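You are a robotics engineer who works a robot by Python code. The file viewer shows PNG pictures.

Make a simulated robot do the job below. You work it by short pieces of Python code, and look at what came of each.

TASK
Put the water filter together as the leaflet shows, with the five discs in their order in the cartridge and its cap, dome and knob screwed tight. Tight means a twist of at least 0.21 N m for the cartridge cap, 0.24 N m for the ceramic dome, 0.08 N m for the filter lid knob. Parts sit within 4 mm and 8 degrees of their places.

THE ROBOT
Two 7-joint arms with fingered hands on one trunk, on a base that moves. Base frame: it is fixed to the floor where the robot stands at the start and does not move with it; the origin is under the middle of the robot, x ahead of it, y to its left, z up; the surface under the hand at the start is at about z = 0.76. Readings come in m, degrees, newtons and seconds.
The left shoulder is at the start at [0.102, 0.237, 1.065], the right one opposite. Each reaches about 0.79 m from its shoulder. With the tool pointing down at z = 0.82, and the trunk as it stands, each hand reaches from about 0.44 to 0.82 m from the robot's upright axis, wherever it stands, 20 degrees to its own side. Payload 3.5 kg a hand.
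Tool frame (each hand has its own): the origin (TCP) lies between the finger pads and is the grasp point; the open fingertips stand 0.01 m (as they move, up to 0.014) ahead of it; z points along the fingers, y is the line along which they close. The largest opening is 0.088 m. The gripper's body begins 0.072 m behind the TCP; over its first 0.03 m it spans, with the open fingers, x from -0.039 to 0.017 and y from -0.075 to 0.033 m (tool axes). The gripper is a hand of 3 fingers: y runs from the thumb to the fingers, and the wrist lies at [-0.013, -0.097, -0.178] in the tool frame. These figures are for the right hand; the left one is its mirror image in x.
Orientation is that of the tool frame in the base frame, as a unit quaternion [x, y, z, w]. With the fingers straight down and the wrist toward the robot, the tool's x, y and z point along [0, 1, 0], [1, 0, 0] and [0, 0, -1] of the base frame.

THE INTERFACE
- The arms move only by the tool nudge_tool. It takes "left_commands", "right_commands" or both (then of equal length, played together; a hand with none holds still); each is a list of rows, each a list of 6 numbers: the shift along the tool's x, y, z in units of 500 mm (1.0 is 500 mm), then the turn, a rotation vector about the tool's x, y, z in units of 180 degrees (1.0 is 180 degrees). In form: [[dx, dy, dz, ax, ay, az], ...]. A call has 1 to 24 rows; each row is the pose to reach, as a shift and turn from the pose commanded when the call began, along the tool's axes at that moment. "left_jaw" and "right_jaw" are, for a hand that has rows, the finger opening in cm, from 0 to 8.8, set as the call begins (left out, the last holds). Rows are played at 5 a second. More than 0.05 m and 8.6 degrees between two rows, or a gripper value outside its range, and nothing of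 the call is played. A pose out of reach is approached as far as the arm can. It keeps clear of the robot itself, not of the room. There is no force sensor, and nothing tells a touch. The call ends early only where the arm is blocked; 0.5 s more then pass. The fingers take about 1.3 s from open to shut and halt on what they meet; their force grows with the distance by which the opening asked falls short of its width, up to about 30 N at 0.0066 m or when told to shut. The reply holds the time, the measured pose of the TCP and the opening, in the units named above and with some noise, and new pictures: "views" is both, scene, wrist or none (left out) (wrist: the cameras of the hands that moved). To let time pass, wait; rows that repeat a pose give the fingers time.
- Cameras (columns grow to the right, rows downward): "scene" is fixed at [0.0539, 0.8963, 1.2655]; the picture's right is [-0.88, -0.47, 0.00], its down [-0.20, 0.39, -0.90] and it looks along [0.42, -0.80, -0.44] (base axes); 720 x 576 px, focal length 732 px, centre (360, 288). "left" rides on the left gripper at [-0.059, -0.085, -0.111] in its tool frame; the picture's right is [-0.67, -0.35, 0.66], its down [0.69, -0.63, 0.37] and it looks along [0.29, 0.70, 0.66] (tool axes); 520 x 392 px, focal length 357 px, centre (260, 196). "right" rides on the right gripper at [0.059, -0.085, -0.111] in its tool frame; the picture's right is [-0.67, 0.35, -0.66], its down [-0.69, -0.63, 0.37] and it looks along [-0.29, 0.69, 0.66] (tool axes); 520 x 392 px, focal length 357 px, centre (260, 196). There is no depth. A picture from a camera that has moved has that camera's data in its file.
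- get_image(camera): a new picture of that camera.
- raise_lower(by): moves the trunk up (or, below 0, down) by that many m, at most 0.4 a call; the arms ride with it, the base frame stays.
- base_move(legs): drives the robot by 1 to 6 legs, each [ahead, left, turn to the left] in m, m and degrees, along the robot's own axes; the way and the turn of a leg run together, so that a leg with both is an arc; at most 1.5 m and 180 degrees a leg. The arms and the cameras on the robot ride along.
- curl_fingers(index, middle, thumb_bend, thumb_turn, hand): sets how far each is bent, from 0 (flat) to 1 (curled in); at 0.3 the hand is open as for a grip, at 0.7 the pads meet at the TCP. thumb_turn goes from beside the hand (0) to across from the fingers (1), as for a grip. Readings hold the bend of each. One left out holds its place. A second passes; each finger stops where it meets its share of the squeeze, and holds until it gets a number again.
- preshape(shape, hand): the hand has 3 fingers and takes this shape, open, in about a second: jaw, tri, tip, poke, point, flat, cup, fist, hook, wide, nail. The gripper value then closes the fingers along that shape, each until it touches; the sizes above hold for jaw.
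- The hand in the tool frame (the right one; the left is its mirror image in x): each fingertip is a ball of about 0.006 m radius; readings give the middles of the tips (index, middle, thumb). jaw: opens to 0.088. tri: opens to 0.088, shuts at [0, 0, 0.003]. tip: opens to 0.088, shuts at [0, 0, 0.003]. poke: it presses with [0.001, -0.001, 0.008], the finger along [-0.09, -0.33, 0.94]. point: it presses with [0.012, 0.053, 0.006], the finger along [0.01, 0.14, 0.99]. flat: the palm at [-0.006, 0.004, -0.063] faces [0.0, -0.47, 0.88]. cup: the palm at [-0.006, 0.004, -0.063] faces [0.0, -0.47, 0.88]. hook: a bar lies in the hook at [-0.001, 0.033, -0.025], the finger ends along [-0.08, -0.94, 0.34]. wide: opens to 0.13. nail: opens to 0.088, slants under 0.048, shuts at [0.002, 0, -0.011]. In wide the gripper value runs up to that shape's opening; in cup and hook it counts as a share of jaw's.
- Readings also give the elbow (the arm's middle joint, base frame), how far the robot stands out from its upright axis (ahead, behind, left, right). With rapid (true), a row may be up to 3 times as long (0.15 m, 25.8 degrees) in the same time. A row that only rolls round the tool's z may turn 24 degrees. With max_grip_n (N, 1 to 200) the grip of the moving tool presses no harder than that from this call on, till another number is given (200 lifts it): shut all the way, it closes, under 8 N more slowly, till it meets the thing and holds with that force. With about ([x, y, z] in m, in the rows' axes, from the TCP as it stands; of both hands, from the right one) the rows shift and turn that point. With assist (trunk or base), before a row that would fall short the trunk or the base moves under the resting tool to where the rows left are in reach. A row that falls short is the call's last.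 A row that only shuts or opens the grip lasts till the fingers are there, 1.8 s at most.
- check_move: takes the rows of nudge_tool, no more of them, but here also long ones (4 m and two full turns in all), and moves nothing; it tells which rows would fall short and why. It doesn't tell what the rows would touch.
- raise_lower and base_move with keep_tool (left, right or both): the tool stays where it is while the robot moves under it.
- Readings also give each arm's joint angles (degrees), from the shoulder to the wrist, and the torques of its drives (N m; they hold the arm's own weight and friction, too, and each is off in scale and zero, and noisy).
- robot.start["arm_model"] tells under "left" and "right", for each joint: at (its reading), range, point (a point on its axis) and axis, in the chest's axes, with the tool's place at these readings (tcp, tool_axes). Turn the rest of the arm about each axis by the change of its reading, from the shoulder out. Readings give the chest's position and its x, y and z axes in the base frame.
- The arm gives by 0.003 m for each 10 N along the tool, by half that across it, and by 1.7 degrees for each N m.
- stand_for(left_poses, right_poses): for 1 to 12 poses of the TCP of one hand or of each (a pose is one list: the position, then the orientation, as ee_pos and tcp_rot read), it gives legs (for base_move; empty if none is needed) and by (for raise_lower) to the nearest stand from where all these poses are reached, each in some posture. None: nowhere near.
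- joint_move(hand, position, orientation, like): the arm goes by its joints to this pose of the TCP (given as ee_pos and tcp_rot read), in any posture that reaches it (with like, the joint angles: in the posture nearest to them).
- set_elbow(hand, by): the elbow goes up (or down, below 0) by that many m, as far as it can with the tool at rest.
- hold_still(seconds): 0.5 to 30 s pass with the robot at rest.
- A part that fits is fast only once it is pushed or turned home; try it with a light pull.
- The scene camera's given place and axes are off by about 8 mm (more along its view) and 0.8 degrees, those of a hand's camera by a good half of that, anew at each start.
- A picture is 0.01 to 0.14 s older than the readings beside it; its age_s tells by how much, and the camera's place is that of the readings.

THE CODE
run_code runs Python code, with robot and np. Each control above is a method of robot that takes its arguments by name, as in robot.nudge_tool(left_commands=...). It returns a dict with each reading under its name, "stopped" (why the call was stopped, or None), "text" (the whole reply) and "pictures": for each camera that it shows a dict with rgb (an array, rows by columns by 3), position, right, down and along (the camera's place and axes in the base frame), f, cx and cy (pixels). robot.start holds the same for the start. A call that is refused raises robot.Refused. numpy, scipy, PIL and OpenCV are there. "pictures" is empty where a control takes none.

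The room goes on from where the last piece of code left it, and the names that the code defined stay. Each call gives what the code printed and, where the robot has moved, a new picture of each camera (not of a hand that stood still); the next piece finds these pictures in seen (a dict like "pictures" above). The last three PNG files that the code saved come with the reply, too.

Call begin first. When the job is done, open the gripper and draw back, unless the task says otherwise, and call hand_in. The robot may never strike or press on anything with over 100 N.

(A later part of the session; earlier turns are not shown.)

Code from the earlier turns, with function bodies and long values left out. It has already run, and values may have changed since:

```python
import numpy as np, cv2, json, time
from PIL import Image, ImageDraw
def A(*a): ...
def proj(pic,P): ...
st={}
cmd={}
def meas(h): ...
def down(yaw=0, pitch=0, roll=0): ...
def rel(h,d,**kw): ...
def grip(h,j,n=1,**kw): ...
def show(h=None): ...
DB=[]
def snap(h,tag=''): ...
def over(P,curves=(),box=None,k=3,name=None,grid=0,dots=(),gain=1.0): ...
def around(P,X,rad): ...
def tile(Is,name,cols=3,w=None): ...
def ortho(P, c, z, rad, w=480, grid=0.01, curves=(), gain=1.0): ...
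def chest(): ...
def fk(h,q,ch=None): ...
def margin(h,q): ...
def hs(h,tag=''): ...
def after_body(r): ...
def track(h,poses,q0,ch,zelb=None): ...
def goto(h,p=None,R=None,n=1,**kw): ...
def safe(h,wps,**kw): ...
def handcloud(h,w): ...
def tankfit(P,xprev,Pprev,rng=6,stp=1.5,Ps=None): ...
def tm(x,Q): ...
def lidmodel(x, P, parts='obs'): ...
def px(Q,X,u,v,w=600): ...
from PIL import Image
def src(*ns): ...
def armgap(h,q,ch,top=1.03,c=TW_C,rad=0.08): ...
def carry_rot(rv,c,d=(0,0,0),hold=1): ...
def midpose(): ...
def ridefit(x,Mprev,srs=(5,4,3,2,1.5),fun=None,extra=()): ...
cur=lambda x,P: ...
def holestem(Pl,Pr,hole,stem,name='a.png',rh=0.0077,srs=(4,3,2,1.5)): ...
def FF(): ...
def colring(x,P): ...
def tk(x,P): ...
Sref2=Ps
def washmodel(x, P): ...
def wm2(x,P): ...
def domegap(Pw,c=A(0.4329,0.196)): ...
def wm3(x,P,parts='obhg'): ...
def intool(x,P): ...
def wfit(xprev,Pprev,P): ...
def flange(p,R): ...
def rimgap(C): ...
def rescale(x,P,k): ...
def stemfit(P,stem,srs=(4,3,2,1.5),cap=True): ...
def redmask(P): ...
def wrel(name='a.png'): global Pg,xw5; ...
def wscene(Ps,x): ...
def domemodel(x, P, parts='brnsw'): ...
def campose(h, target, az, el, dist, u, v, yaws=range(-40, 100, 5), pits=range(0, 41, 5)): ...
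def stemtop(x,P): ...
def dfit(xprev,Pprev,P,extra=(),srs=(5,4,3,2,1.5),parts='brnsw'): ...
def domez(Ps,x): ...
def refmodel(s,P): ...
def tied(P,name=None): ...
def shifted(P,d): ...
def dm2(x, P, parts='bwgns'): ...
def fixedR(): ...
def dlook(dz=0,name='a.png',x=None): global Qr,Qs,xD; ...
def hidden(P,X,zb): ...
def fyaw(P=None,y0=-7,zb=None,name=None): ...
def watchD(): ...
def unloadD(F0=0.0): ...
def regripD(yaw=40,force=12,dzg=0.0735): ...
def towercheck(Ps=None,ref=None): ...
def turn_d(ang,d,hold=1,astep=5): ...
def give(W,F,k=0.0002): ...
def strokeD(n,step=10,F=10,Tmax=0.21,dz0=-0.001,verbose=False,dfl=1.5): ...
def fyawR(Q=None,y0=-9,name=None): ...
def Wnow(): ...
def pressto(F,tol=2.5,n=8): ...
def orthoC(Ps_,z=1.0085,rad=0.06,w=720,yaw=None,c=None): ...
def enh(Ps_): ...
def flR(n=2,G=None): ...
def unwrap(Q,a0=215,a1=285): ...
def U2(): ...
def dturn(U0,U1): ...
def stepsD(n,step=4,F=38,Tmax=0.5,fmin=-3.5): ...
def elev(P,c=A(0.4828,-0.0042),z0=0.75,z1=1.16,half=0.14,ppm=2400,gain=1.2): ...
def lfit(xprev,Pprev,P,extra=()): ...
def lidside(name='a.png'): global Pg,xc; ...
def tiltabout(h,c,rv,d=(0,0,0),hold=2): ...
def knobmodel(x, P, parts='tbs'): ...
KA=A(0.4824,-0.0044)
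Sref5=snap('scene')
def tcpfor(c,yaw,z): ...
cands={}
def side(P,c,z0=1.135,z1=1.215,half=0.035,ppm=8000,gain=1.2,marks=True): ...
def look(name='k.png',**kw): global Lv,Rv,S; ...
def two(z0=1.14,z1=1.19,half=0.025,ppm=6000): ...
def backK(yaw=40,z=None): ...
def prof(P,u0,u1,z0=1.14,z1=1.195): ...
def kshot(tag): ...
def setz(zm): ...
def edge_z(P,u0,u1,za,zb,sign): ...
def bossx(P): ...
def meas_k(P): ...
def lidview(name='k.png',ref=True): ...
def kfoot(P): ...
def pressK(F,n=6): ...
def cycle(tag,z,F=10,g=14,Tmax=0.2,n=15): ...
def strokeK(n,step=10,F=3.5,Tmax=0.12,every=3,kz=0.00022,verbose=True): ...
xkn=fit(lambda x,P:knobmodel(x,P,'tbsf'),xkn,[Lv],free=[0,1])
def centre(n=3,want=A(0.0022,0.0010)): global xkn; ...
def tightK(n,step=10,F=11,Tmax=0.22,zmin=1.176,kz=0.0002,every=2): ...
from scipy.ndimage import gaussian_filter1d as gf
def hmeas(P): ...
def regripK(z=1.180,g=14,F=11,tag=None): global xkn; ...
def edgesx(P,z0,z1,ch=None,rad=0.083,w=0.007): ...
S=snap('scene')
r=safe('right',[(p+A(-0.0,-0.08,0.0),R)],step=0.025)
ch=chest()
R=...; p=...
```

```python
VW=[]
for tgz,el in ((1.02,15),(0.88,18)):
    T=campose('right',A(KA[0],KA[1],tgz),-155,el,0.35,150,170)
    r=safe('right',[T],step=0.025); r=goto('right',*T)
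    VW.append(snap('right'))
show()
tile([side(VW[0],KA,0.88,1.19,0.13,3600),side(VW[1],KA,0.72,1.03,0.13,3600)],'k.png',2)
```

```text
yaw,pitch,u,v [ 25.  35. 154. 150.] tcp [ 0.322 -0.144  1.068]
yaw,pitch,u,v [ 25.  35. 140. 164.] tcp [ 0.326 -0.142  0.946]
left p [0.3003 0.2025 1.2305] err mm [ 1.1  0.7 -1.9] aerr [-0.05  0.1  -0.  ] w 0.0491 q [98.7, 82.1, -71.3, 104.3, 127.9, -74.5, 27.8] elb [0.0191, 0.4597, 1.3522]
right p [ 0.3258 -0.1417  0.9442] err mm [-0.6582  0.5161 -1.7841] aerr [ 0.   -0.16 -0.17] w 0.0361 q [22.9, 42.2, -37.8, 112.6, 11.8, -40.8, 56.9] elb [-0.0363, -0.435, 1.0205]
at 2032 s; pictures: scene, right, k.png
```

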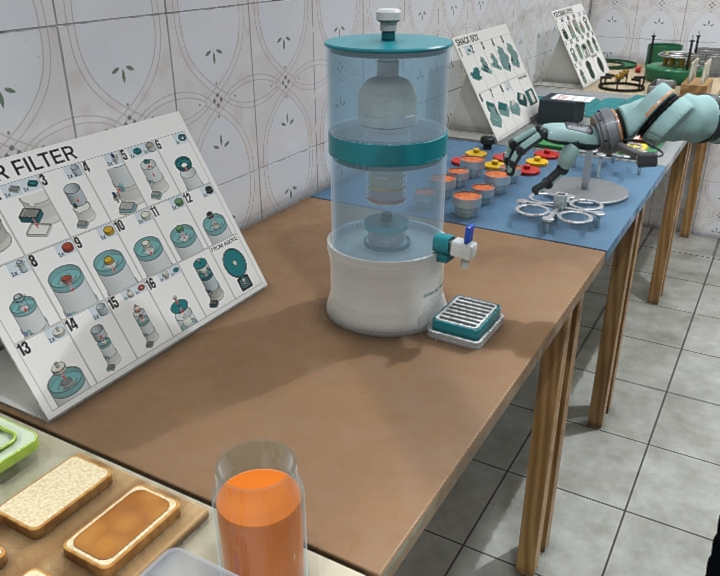

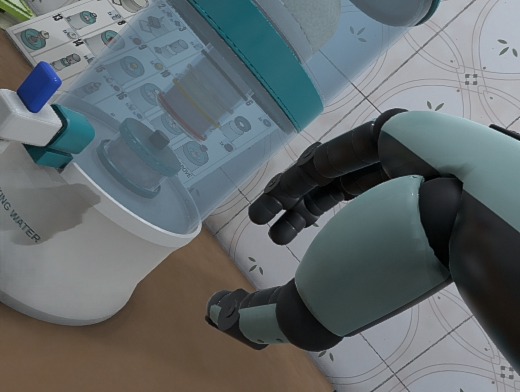

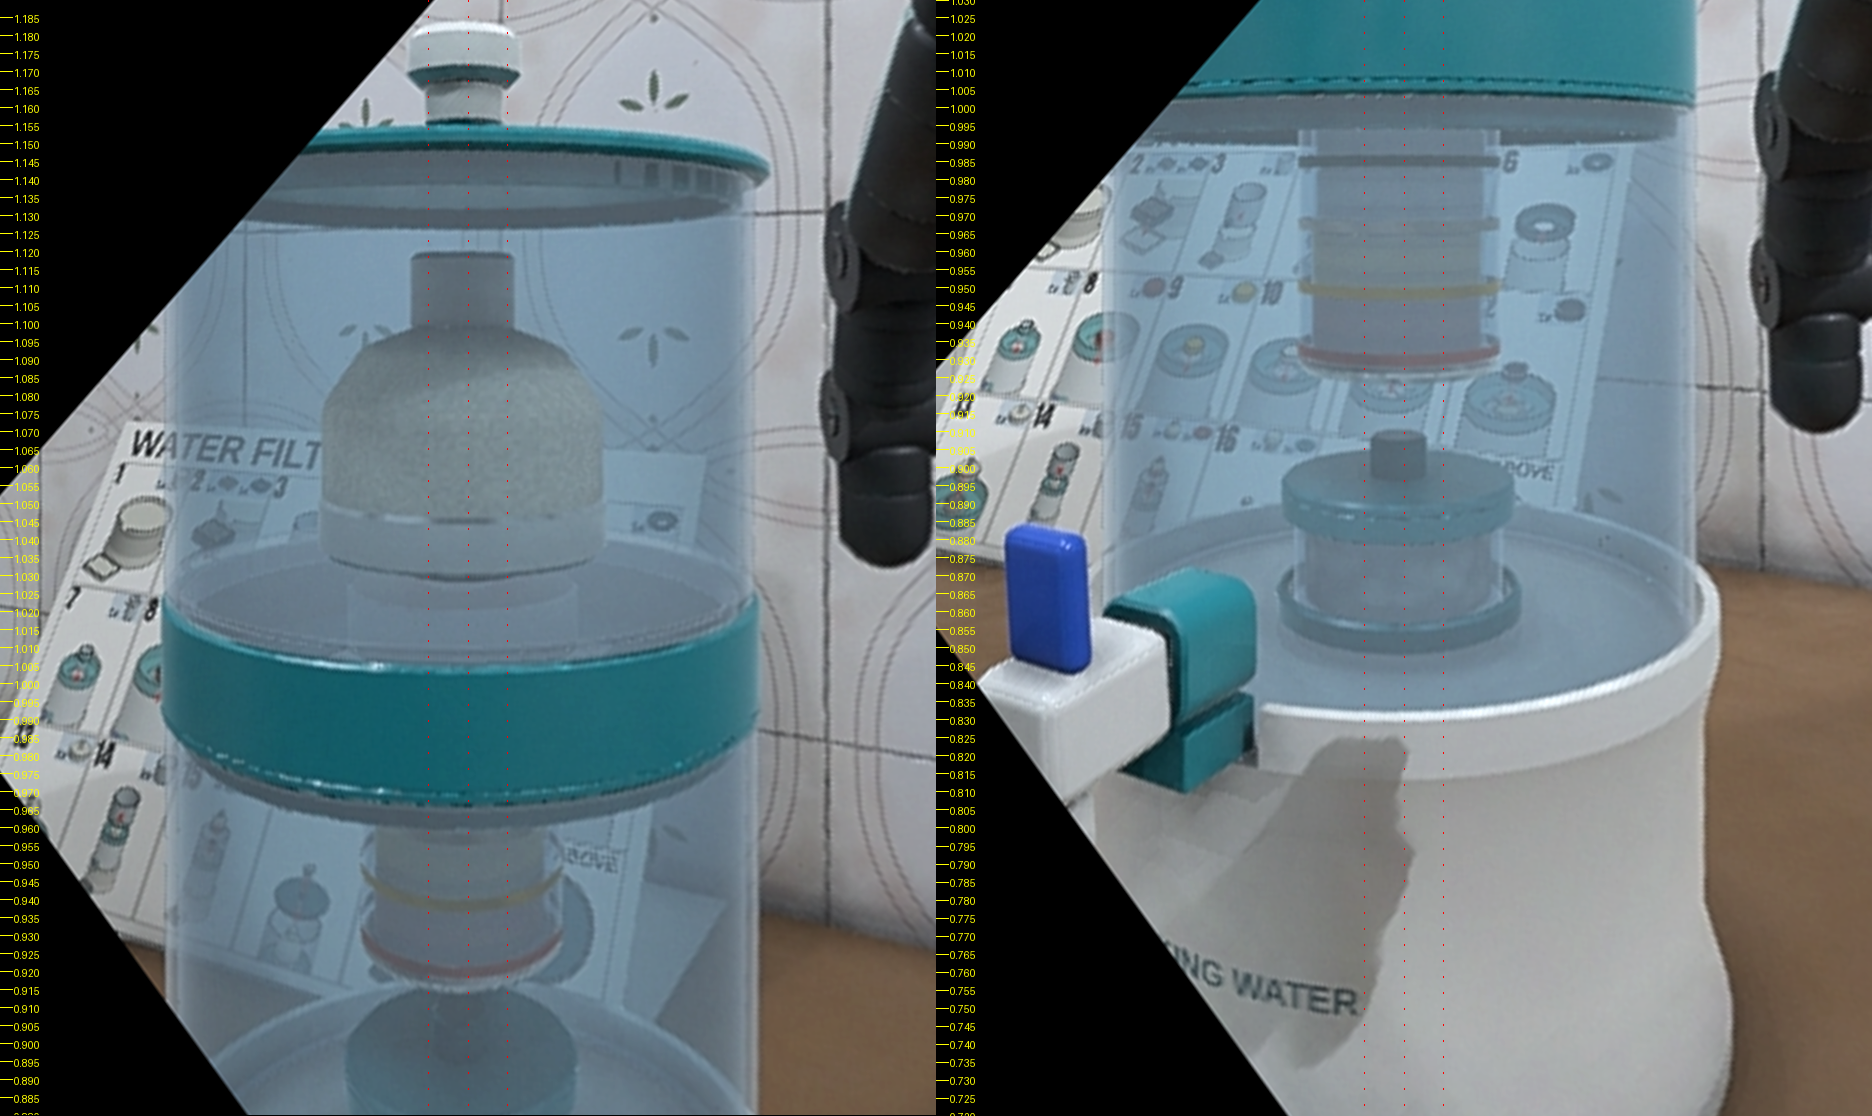

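```python
def avgside(Ps,z0,z1,half,ppm):
    o=[]
    for P in Ps: side(P,KA,z0,z1,half,ppm,marks=False,gain=1); im=side.im.astype(float); o.append(im/im.mean()*110)
    return np.mean(o,0)
now=[snap('scene') for i in range(6)]
bef=[Sref5]+[P for P in DB[935:975] if P['h']=='scene'][-5:]
Is=[]
for Ps in (bef,now):
    a=avgside(Ps,1.0,1.05,0.07,12000).mean(2); c=a[250:450,500:1200]; m,s=c.mean(),c.std()
    Is.append(Image.fromarray(np.clip((a-m)/s*35+128,0,255).astype(np.uint8)).convert('RGB'))
tile(Is,'k.png',1)
Lv=hs('left'); print(meas('left')[0])
over(Lv,(),(200,0,520,260),5,'l.png',gain=1.3);
```

```text
[0.3003 0.2025 1.2305]
at 2032 s; pictures: k.png, l.png
```

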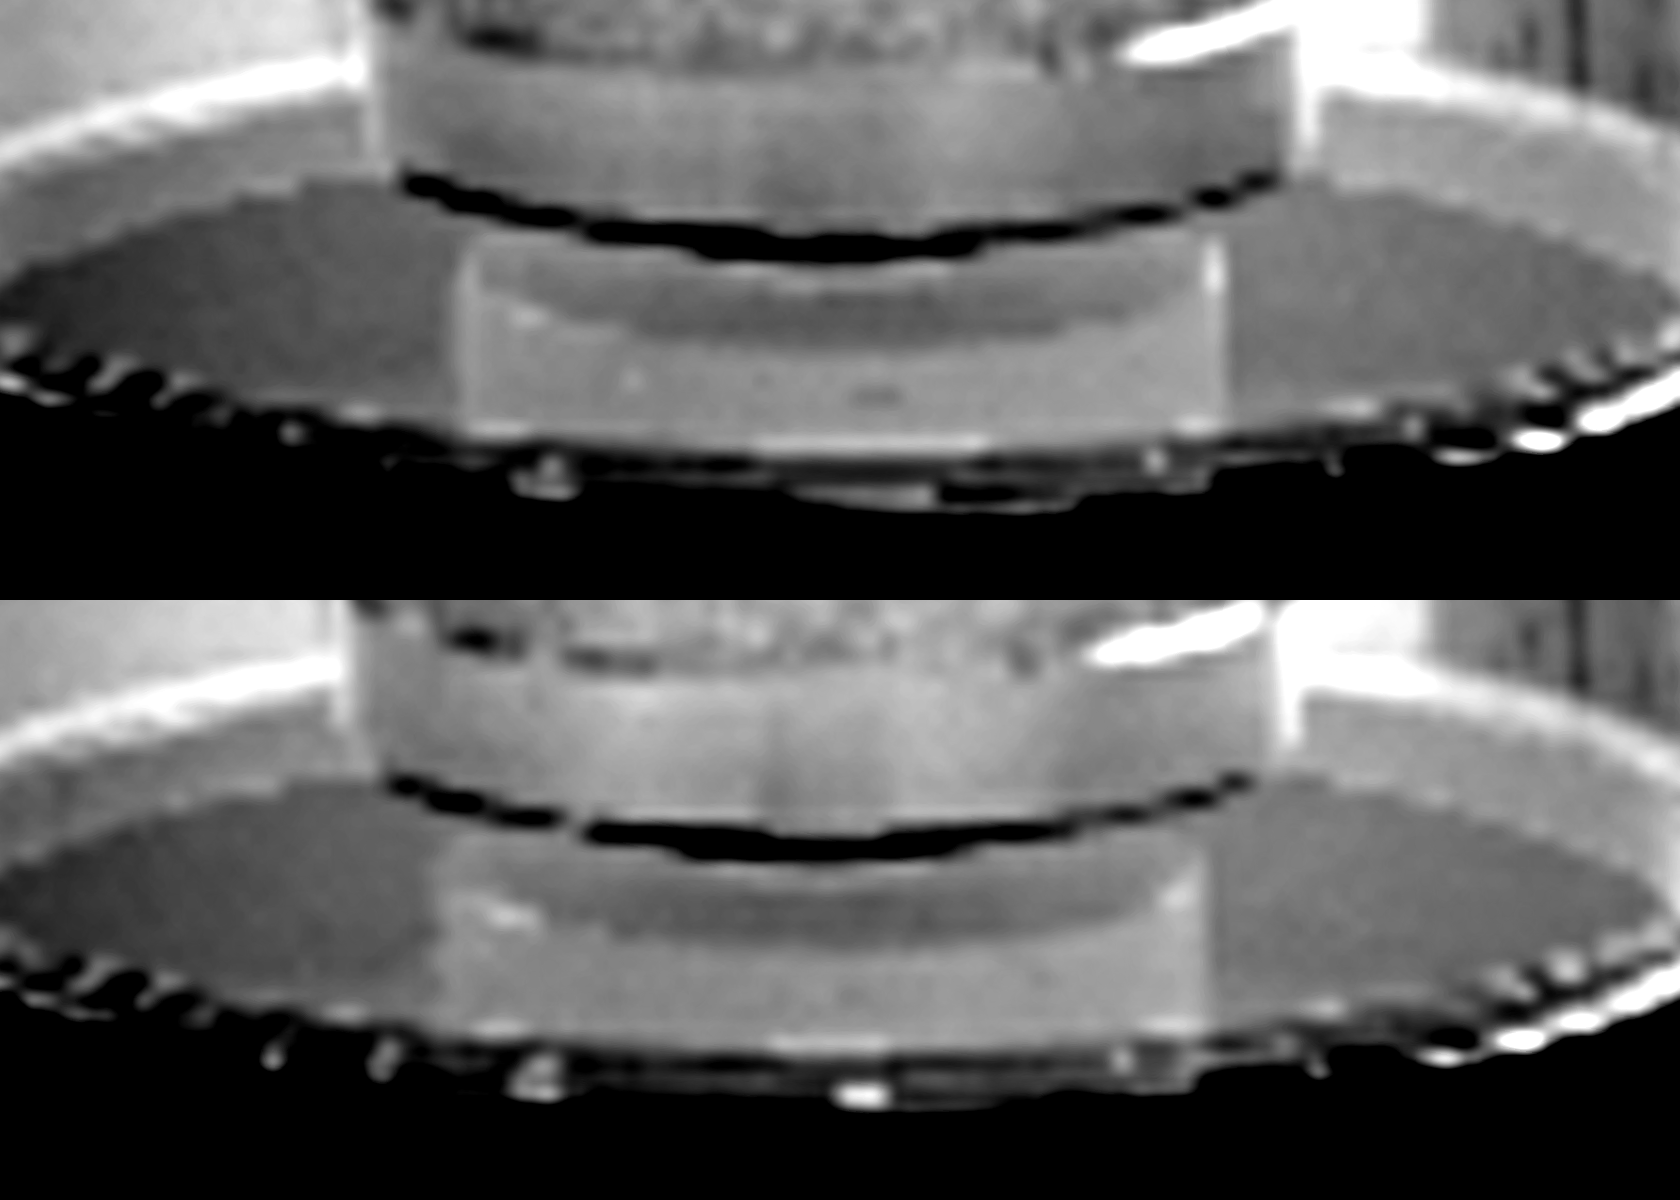

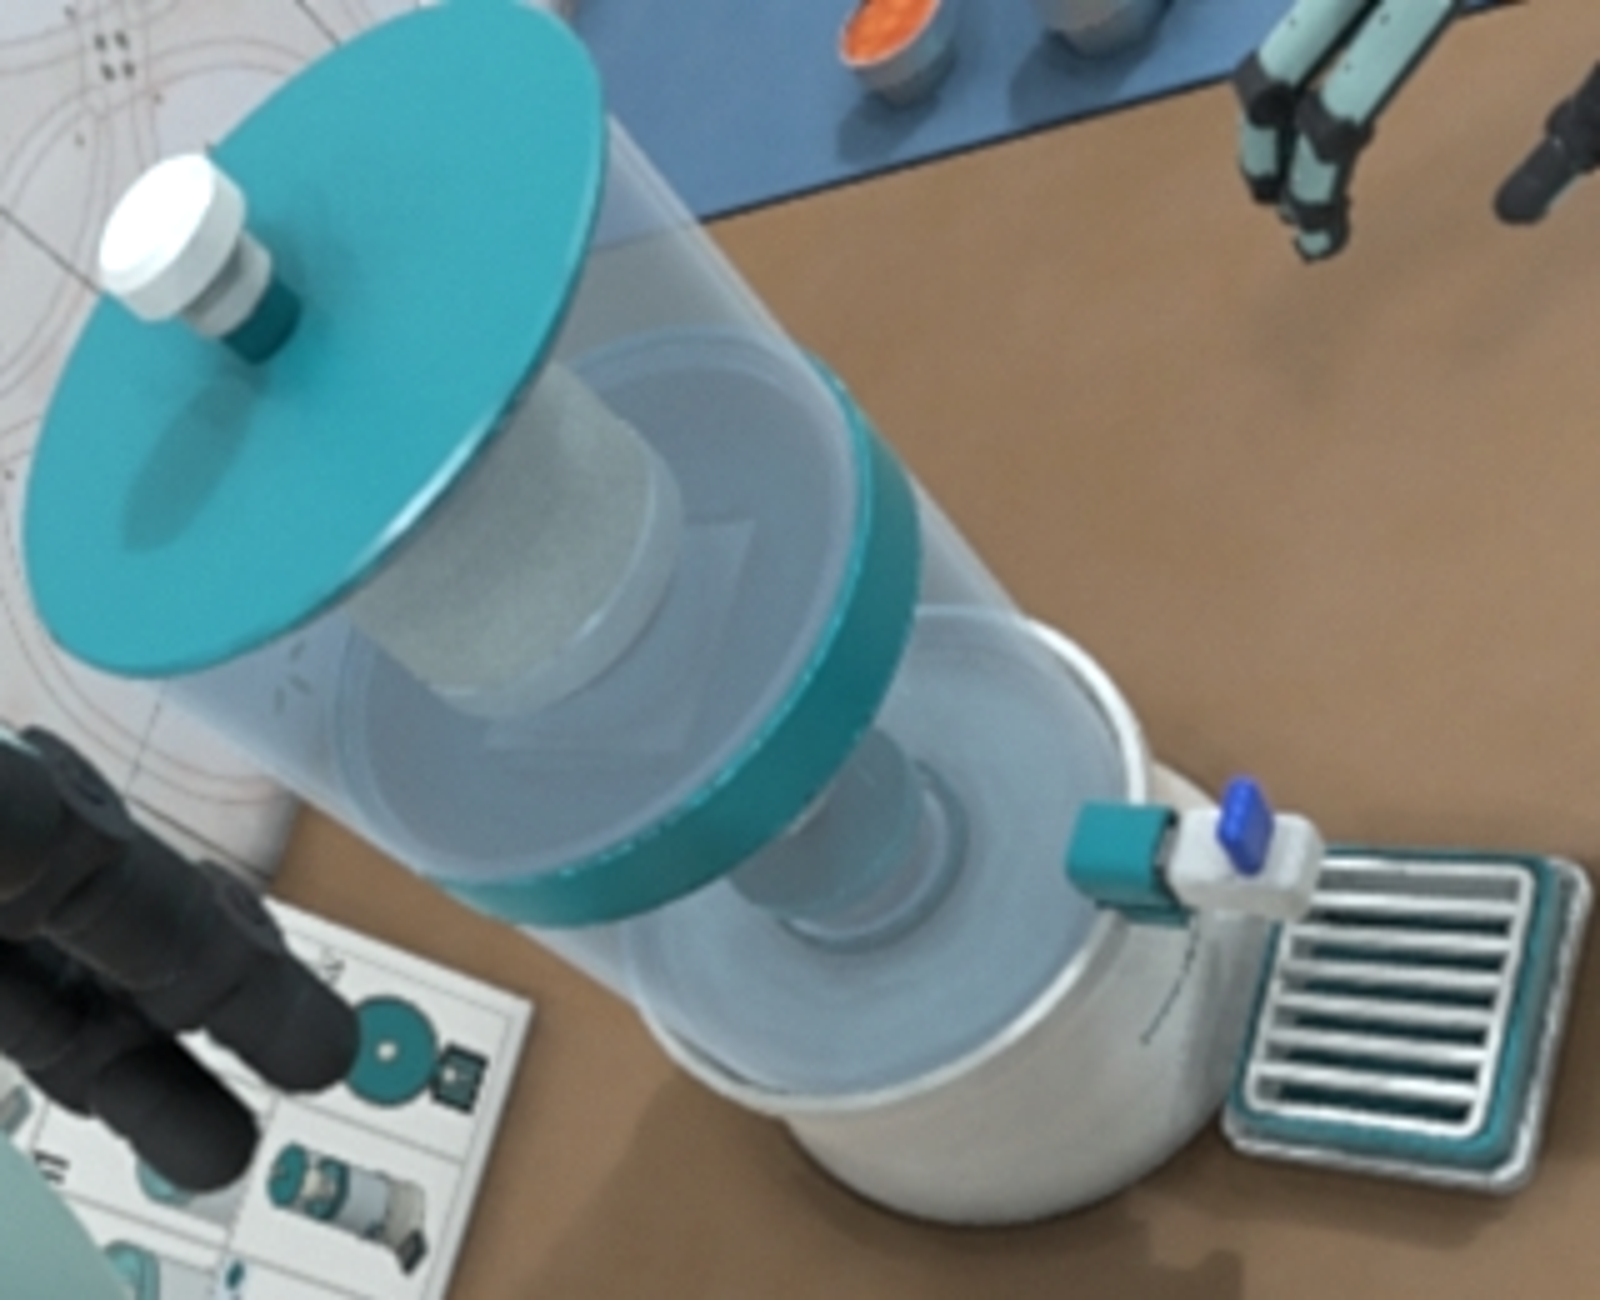

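```python
def backp(P,uv,z):
    # invert proj numerically on the plane z
    from scipy.optimize import least_squares
    return least_squares(lambda x:proj(P,A(x[0],x[1],z))-A(uv),[0.48,0.0]).x
cs=[(757,520),(685,750),(485,748)]
for z in (1.005,1.012,1.02):
    X=[backp(Lv,(u/5+200-0.5,v/5-0.5),z) for u,v in cs]
    a=X[1]-X[0]; b=X[2]-X[1]
    print(z,np.round(X,4).tolist(),'centre',((X[0]+X[2])/2).round(4),'len %.4f %.4f'%(np.linalg.norm(a),np.linalg.norm(b)),'yaw %.1f %.1f'%(np.degrees(np.arctan2(a[1],a[0]))-90,np.degrees(np.arctan2(b[1],b[0]))))
try: print('fyaw',fyaw(Lv,y0=-4))
except Exception as e: print(e)
Is=[ortho(Lv,A(0.483,-0.004),1.012,0.06,w=700,grid=0.02,gain=1.4),ortho(Lv,A(0.36,0.004),0.78,0.06,w=700,grid=0.02)]
tile(Is,'k.png',2)
tile([over(P_,(),(420,215,510,355),6) for P_ in (Sref2,Sref5,now[-1])],'k2.png',3)
```

```text
1.005 [[0.4499, -0.0357], [0.4536, 0.0297], [0.5203, 0.0248]] centre [ 0.4851 -0.0054] len 0.0655 0.0669 yaw -3.3 -4.2
1.012 [[0.4446, -0.0305], [0.4483, 0.0336], [0.5136, 0.0287]] centre [ 0.4791 -0.0009] len 0.0642 0.0655 yaw -3.3 -4.2
1.02 [[0.4386, -0.0246], [0.4422, 0.0379], [0.506, 0.0332]] centre [0.4723 0.0043] len 0.0626 0.0639 yaw -3.3 -4.2
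fyaw (-4.1, 96)
at 2032 s; pictures: k.png, k2.png
```

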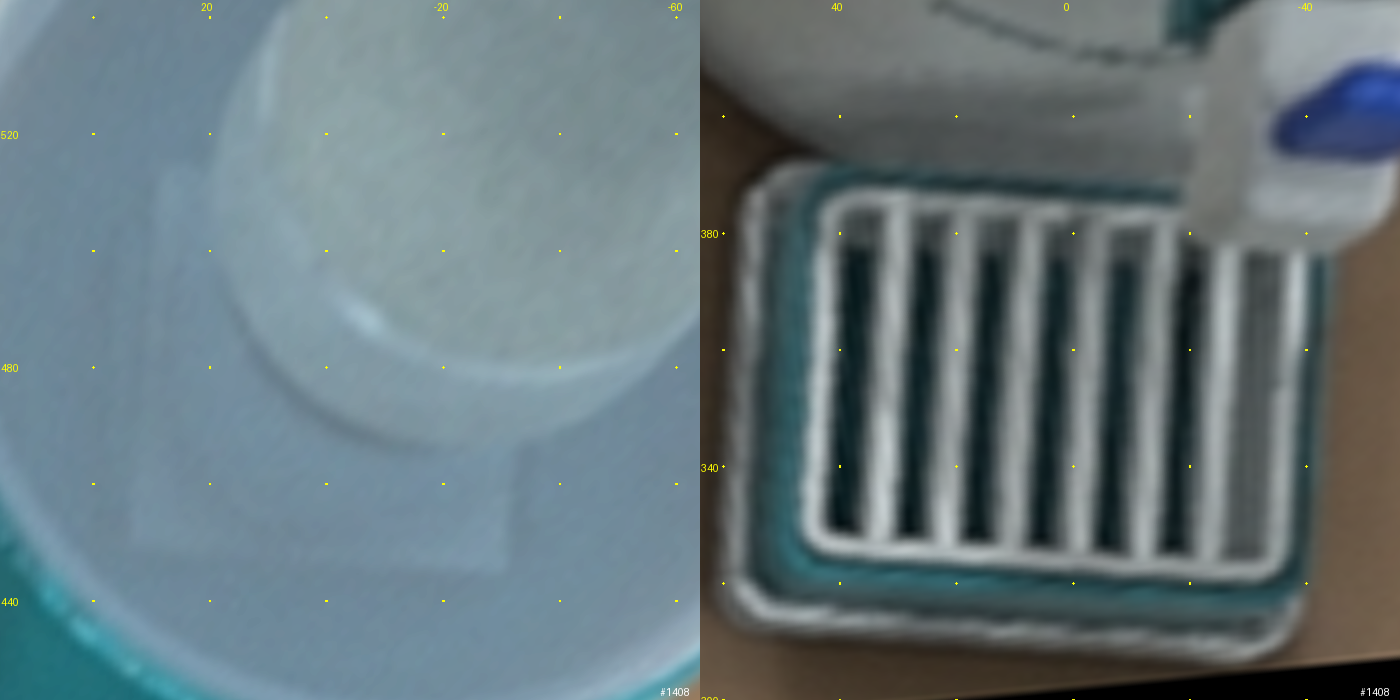

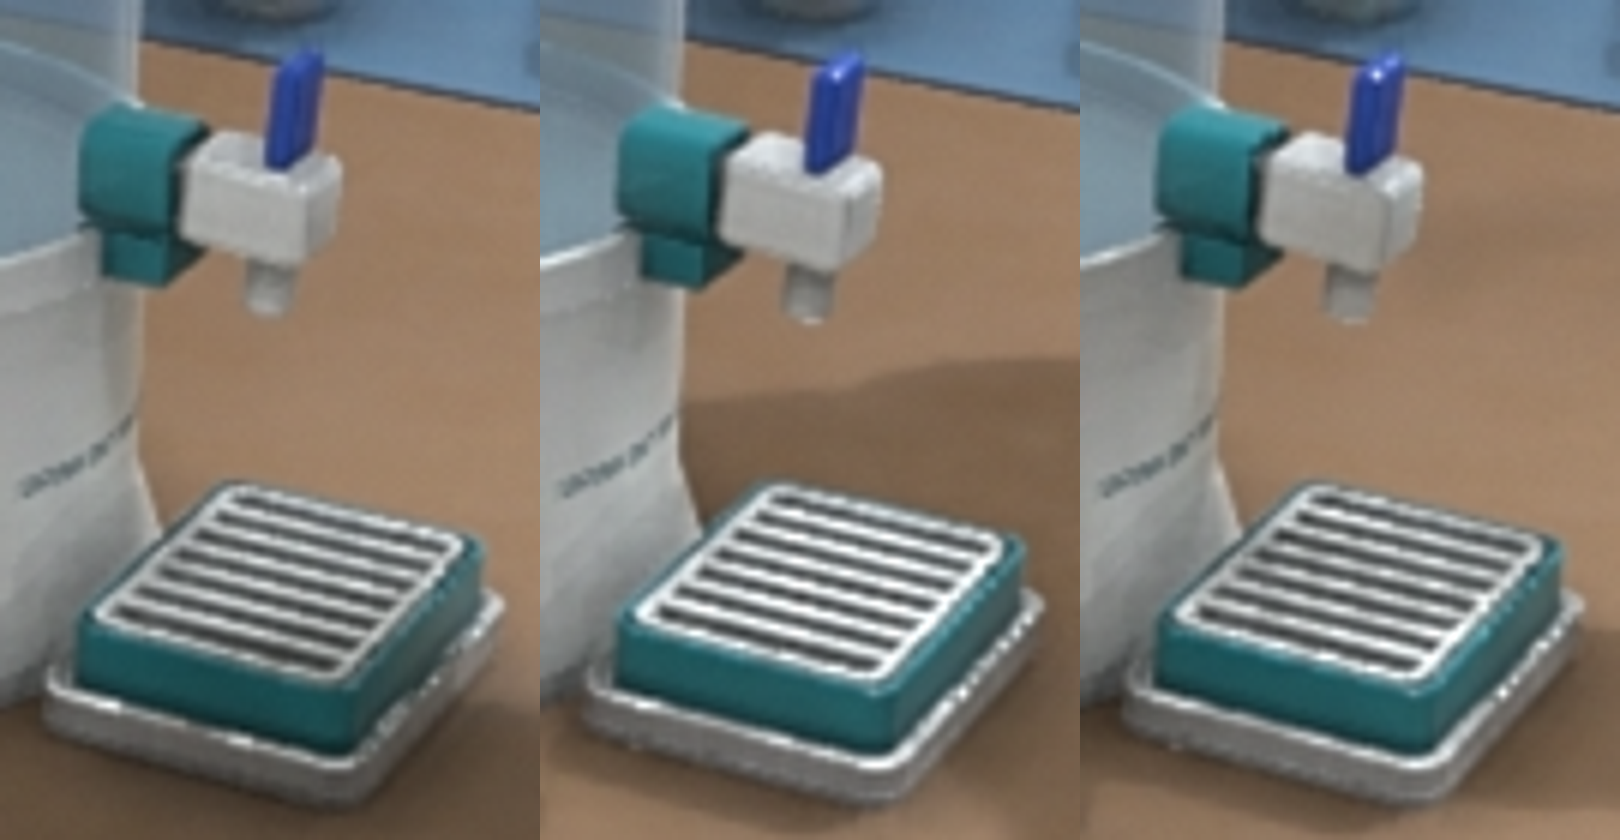

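```python
tp=A(0.372,0.004,0.884); ch=chest(); best=None
for dist in (0.28,0.31):
  for (u,v) in ((165,120),(230,80)):
    T=campose('right',tp,-94,14,dist,u,v,yaws=range(40,130,5)); p,R=T
    cl=p+R.apply(handcloud('right',0.036)); Q=track('right',[T],A(st['right_joint angles']),ch)
    g=np.hypot(cl[:,0]-KA[0],cl[:,1]-KA[1]).min()-0.089
    print(dist,u,v,'tower gap %.3f'%g,'zmin %.3f'%cl[:,2].min(),'ymin %.3f'%cl[:,1].min(),None if Q is None else (Q[0].round(0),margin('right',Q[0]).min().round(0),fk('right',Q[0],ch)[2][3].round(2),fk('right',Q[0],ch)[2][5].round(2)))
    cands[(dist,u)]=T
```

```text
yaw,pitch,u,v [ 85.  30. 178. 118.] tcp [ 0.423 -0.144  0.898]
0.28 165 120 tower gap 0.022 zmin 0.871 ymin -0.369 None
yaw,pitch,u,v [ 85.  20. 226.  71.] tcp [ 0.422 -0.155  0.877]
0.28 230 80 tower gap 0.032 zmin 0.854 ymin -0.357 None
yaw,pitch,u,v [ 85.  30. 178. 118.] tcp [ 0.421 -0.173  0.905]
0.31 165 120 tower gap 0.050 zmin 0.878 ymin -0.398 None
yaw,pitch,u,v [ 85.  20. 226.  71.] tcp [ 0.42  -0.184  0.884]
0.31 230 80 tower gap 0.060 zmin 0.861 ymin -0.386 None
at 2032 s; pictures: none, as the robot has not moved
```

```python
T=(A(0.432,0.175,1.0),down(-95,8)); p,R=T
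cl=p+R.apply(handcloud('left',0.05)); print('gap',np.hypot(cl[:,0]-KA[0],cl[:,1]-KA[1]).min()-0.089, 'cam',p+R.apply([-0.059,-0.085,-0.111]))
r=safe('left',[(A(0.36,0.22,1.12),down(-70)),(A(0.42,0.2,1.03),T[1]),T],step=0.025); r=goto('left',*T)
Lv=hs('left'); print(Lv['position'])
tile([side(Lv,A(0.372,0.004),0.84,0.93,0.05,9000),over(Lv,(),around(Lv,tp,0.05),6)],'k.png',2)
```

```text
gap 0.04994148642200372 cam [0.3819 0.2794 1.0981]
Traceback (most recent call last):
  File "code337", line 4, in <module>
    r=safe('left',[(A(0.36,0.22,1.12),down(-70)),(A(0.42,0.2,1.03),T[1]),T],step=0.025); r=goto('left',*T)
RuntimeError: left hand would fall short: row 3 (row 3: the arm is stretched; short by 0.041 m and 0.0 degrees; the last pose is in reach with the trunk moved by -0.05 m; with assist the robot looks for a place from which the rows are in reach)
left fingertips at the last pose, as now bent (base frame): [[0.424, 0.144, 1.0], [0.438, 0.142, 1.0], [0.435, 0.205, 0.991]]
at 2032 s; pictures: scene
```

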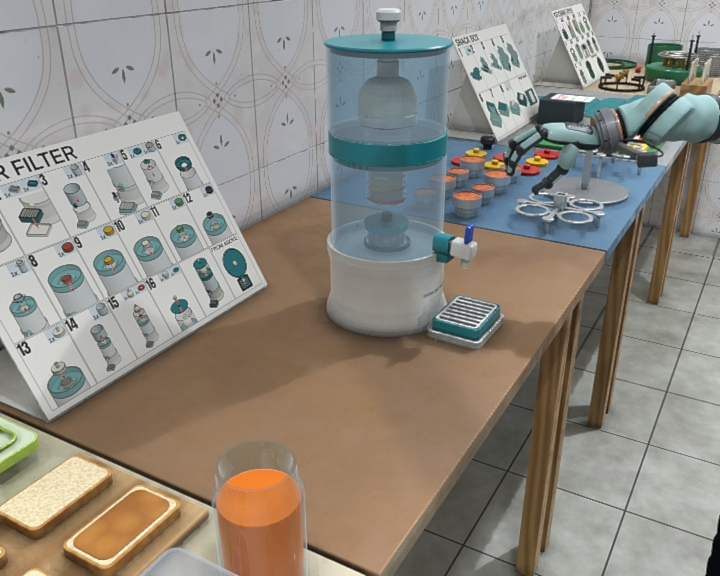

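```python
r=safe('right',[(A(0.27,-0.20,1.0),down(25,20)),(A(0.24,-0.24,1.10),down(20))],step=0.025)
after_body(robot.raise_lower(by=-0.11)); show()
r=safe('left',[(A(0.36,0.22,1.08),down(-70)),(A(0.42,0.2,1.03),T[1]),T],step=0.025); r=goto('left',*T)
Lv=hs('left'); print(Lv['position'])
tile([side(Lv,A(0.372,0.004),0.84,0.93,0.05,9000),over(Lv,(),around(Lv,tp,0.05),6)],'k.png',2)
```

```text
left p [0.2996 0.2039 1.122 ] err mm [0. 0. 0.] aerr [0. 0. 0.] w 0.0491 q [90.1, 85.4, -48.9, 111.6, 127.6, -85.2, 37.7] elb [0.0433, 0.47, 1.2059]
right p [ 0.2386 -0.241   0.9909] err mm [0. 0. 0.] aerr [0. 0. 0.] w 0.0361 q [62.1, 90.5, -39.6, 138.0, 95.9, -78.1, 72.1] elb [0.0026, -0.5315, 1.1563]
[0.3832 0.2794 1.0988]
at 2040 s; pictures: scene, right, left, k.png
```

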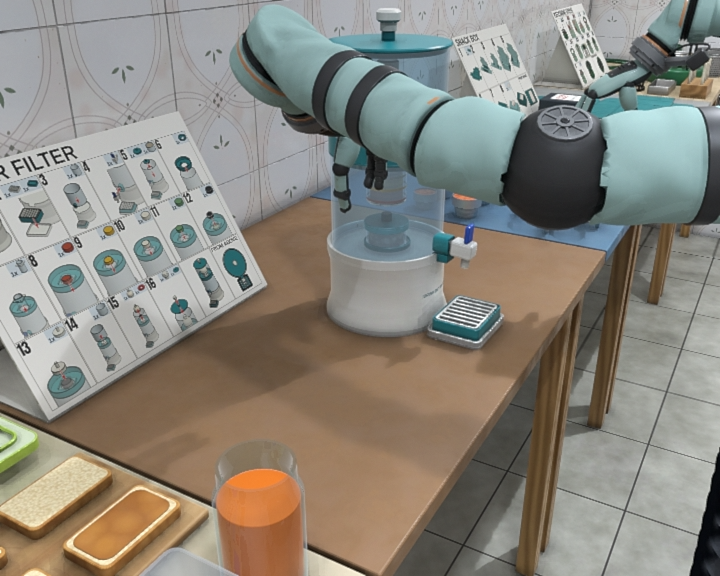

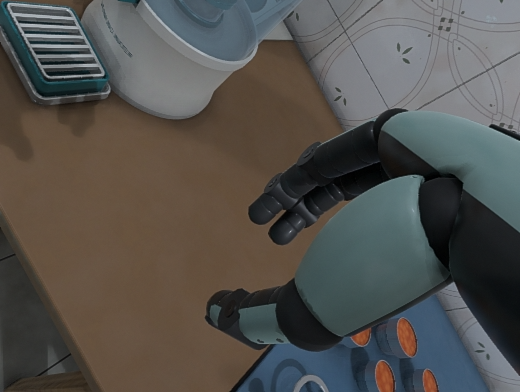

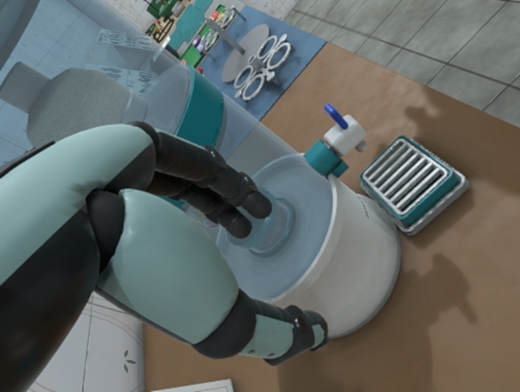

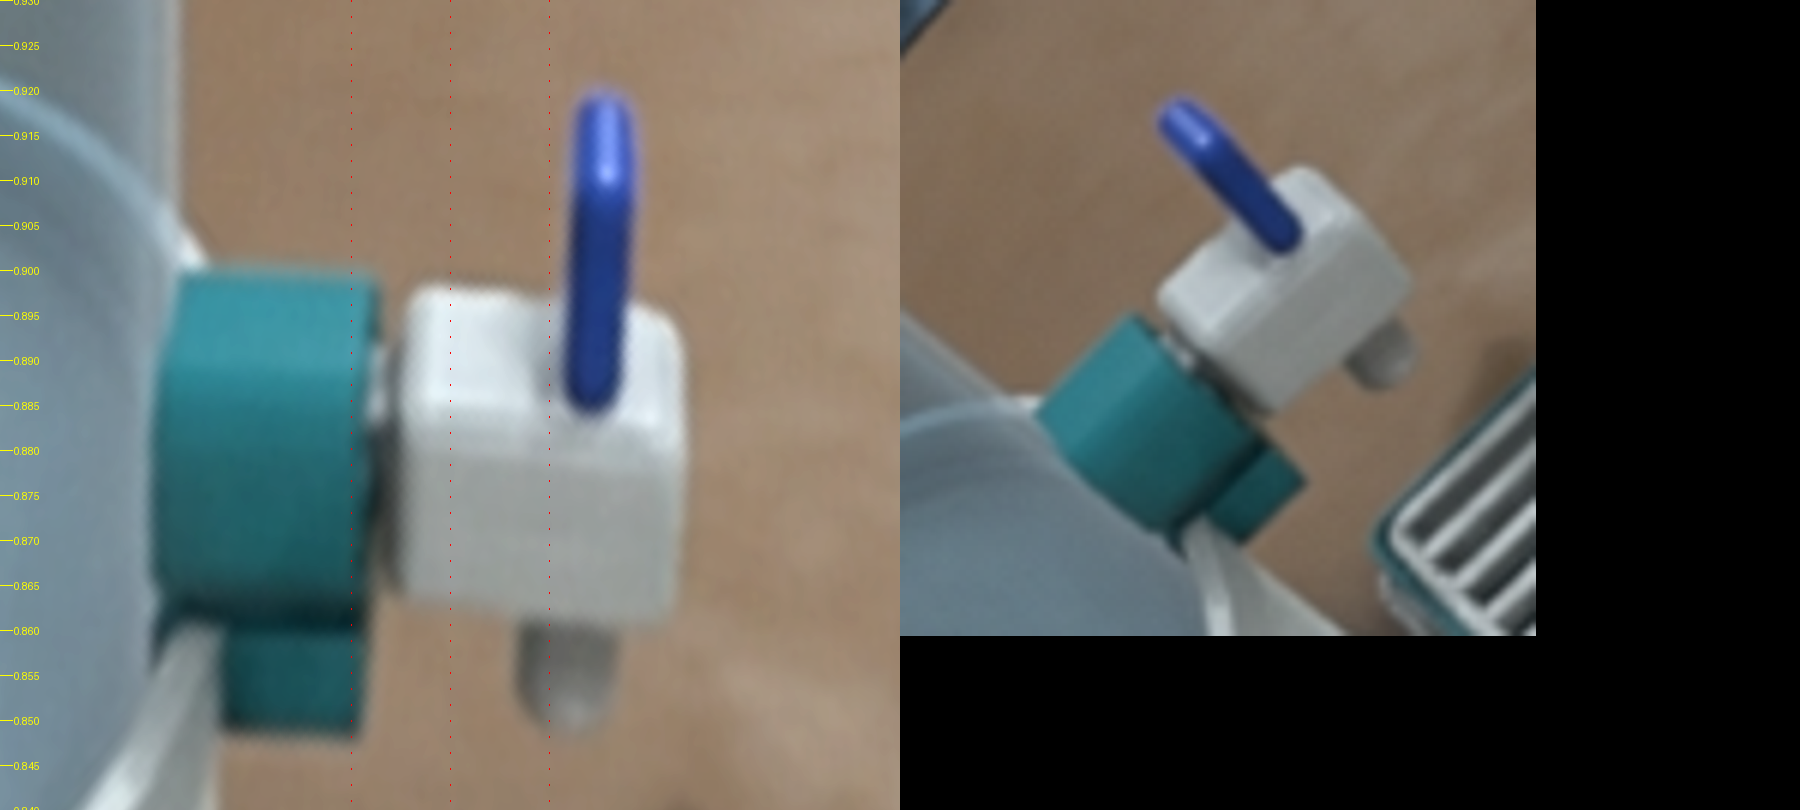

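```python
out=[]
for P in DB:
    d=P['position']-tp; az=np.degrees(np.arctan2(d[1],d[0])); dist=np.linalg.norm(d)
    if P['h']!='scene' and dist<0.5 and (d@P['along'])<0:
        u,v=proj(P,tp)
        if 15<u<505 and 15<v<377: out.append((P['id'],P['h'],P['tag'],round(az),round(np.degrees(np.arcsin(d[2]/dist))),round(dist,2)))
for o in out:
    if abs(abs(o[3])-90)<40 or o[4]>65: print(o)
print([(P['id'],P['tag']) for P in DB if P['h']=='scene' and P['tag']][:60], Sref2['id'])
```

```text
(24, 'right', 'sv', 31, 79, np.float64(0.33))
(25, 'right', 'sv', 7, 81, np.float64(0.27))
(76, 'left', '', 120, 56, np.float64(0.26))
(79, 'right', '', -105, 23, np.float64(0.4))
(84, 'left', '', 70, 55, np.float64(0.3))
(85, 'right', '', -75, 54, np.float64(0.29))
(87, 'left', '', 70, 54, np.float64(0.28))
(88, 'right', '', -77, 52, np.float64(0.28))
(90, 'left', '', 71, 52, np.float64(0.27))
(91, 'right', '', -75, 50, np.float64(0.27))
(93, 'left', '', 72, 58, np.float64(0.31))
(94, 'right', '', -76, 56, np.float64(0.31))
(104, 'left', '', 84, 37, np.float64(0.14))
(107, 'left', '', 84, 37, np.float64(0.14))
(108, 'right', '', -100, 34, np.float64(0.23))
(109, 'left', '', 84, 37, np.float64(0.14))
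(110, 'right', '', -106, 29, np.float64(0.26))
(112, 'left', '', 84, 37, np.float64(0.14))
(113, 'right', '', -106, 29, np.float64(0.26))
(114, 'left', '', 64, 40, np.float64(0.14))
(115, 'right', '', -106, 29, np.float64(0.26))
(116, 'right', '', -106, 29, np.float64(0.26))
(117, 'right', '', -106, 29, np.float64(0.26))
(118, 'right', '', -106, 29, np.float64(0.26))
(119, 'right', '', -106, 29, np.float64(0.26))
(120, 'right', '', -106, 29, np.float64(0.26))
(121, 'right', '', -106, 29, np.float64(0.26))
(122, 'right', '', -106, 29, np.float64(0.26))
(123, 'right', '', -106, 29, np.float64(0.26))
(124, 'right', '', -106, 29, np.float64(0.26))
(125, 'right', '', -106, 29, np.float64(0.26))
(126, 'right', '', -106, 29, np.float64(0.26))
(127, 'right', '', -106, 29, np.float64(0.26))
(128, 'right', '', -106, 29, np.float64(0.26))
(129, 'right', '', -106, 29, np.float64(0.26))
(130, 'left', '', 56, 38, np.float64(0.15))
(131, 'right', '', -106, 29, np.float64(0.26))
(132, 'right', '', -106, 29, np.float64(0.26))
(133, 'right', '', -106, 29, np.float64(0.26))
(134, 'right', '', -106, 29, np.float64(0.26))
(135, 'right', '', -106, 29, np.float64(0.26))
(136, 'left', '', 55, 37, np.float64(0.15))
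(137, 'right', '', -106, 29, np.float64(0.26))
(138, 'right', '', -148, 73, np.float64(0.26))
(139, 'right', '', -148, 71, np.float64(0.22))
(140, 'left', '', 62, 32, np.float64(0.17))
(141, 'right', '', -148, 71, np.float64(0.22))
(142, 'right', '', -147, 71, np.float64(0.22))
(143, 'left', '', 108, 32, np.float64(0.16))
(144, 'right', '', -147, 71, np.float64(0.22))
(145, 'right', '', -147, 71, np.float64(0.22))
(146, 'right', '', -147, 71, np.float64(0.22))
(147, 'right', '', -147, 71, np.float64(0.22))
(148, 'right', '', -147, 71, np.float64(0.22))
(149, 'right', '', -147, 71, np.float64(0.22))
(150, 'right', '', -147, 71, np.float64(0.22))
(151, 'right', '', -147, 71, np.float64(0.22))
(152, 'right', '', -147, 71, np.float64(0.22))
(153, 'right', '', -148, 71, np.float64(0.22))
(154, 'right', '', -148, 71, np.float64(0.22))
(155, 'left', '', 100, 33, np.float64(0.15))
(156, 'right', '', -148, 71, np.float64(0.22))
(157, 'right', '', -148, 71, np.float64(0.22))
(158, 'right', '', -148, 71, np.float64(0.22))
(159, 'right', '', -148, 71, np.float64(0.22))
(160, 'right', '', -148, 70, np.float64(0.22))
(161, 'right', '', -148, 70, np.float64(0.22))
(162, 'right', '', -148, 70, np.float64(0.22))
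(163, 'right', '', -148, 70, np.float64(0.22))
(164, 'right', '', -148, 70, np.float64(0.22))
(165, 'right', '', -148, 70, np.float64(0.22))
(166, 'right', '', -148, 70, np.float64(0.22))
(167, 'right', '', -148, 70, np.float64(0.22))
(168, 'right', '', -148, 70, np.float64(0.22))
(169, 'right', '', -148, 70, np.float64(0.22))
(170, 'right', '', -148, 70, np.float64(0.22))
(171, 'right', '', -148, 70, np.float64(0.22))
(172, 'right', '', -148, 70, np.float64(0.22))
(173, 'right', '', -148, 70, np.float64(0.22))
(174, 'right', '', -148, 70, np.float64(0.22))
(175, 'right', '', -148, 70, np.float64(0.22))
(176, 'right', '', -148, 70, np.float64(0.22))
(177, 'right', '', -148, 70, np.float64(0.22))
(178, 'right', '', -148, 70, np.float64(0.22))
(179, 'right', '', -148, 70, np.float64(0.22))
(180, 'right', '', -148, 70, np.float64(0.22))
(181, 'right', '', -150, 70, np.float64(0.21))
(182, 'right', '', -149, 70, np.float64(0.21))
(183, 'right', '', -149, 70, np.float64(0.21))
(184, 'right', '', -149, 70, np.float64(0.21))
(185, 'right', '', -149, 70, np.float64(0.21))
(186, 'right', '', -149, 70, np.float64(0.21))
(187, 'right', '', -149, 70, np.float64(0.21))
(188, 'right', '', -149, 70, np.float64(0.21))
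(189, 'right', '', -149, 70, np.float64(0.22))
(190, 'right', '', -149, 70, np.float64(0.22))
(191, 'right', '', -149, 70, np.float64(0.22))
(192, 'left', '', 104, 33, np.float64(0.16))
(193, 'left', '', 104, 33, np.float64(0.16))
(194, 'right', '', -149, 70, np.float64(0.22))
(195, 'right', '', -149, 74, np.float64(0.27))
(197, 'left', '', 90, 31, np.float64(0.27))
(485, 'right', '', -94, 15, np.float64(0.49))
(488, 'right', '', -94, 10, np.float64(0.49))
(490, 'right', '', -94, 11, np.float64(0.49))
(492, 'right', '', -94, 11, np.float64(0.49))
(496, 'right', '', -68, 65, np.float64(0.44))
(499, 'right', '', -69, 63, np.float64(0.41))
(502, 'right', '', -69, 63, np.float64(0.41))
(504, 'right', '', -69, 63, np.float64(0.41))
(506, 'right', '', -68, 63, np.float64(0.41))
(508, 'right', '', -69, 63, np.float64(0.41))
(510, 'right', '', -69, 63, np.float64(0.41))
(512, 'right', '', -69, 62, np.float64(0.4))
(515, 'right', '', -70, 61, np.float64(0.39))
(518, 'right', '', -69, 62, np.float64(0.39))
(521, 'right', '', -69, 65, np.float64(0.43))
(538, 'right', '', -104, 44, np.float64(0.42))
(542, 'right', '', -104, 44, np.float64(0.42))
(1409, 'left', '', 88, 38, np.float64(0.35))
[(19, 'cal'), (35, 'hand'), (36, 'hand'), (37, 'hand'), (38, 'hand'), (39, 'hand'), (40, 'hand')] 522
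at 2040 s; pictures: none, as the robot has not moved
```

```python
Is=[]
for i in (192,193,197,488,542,1409):
    I=side(DB[i],A(0.372,0.004),0.85,0.925,0.04,8000); ImageDraw.Draw(I).text((300,5),str(i),fill=(255,0,0)); Is.append(I)
tile(Is,'k.png',3)
Is=[]
for P in [P for P in DB if P['h']=='scene' and P['id']>190][:3]+[Sref2,Sref5,now[-1]]:
    I=over(P,(),(425,220,485,280),10); ImageDraw.Draw(I).text((300,5),str(P['id']),fill=(255,0,0)); Is.append(I)
tile(Is,'k2.png',3)
```

```text
at 2040 s; pictures: k.png, k2.png
```

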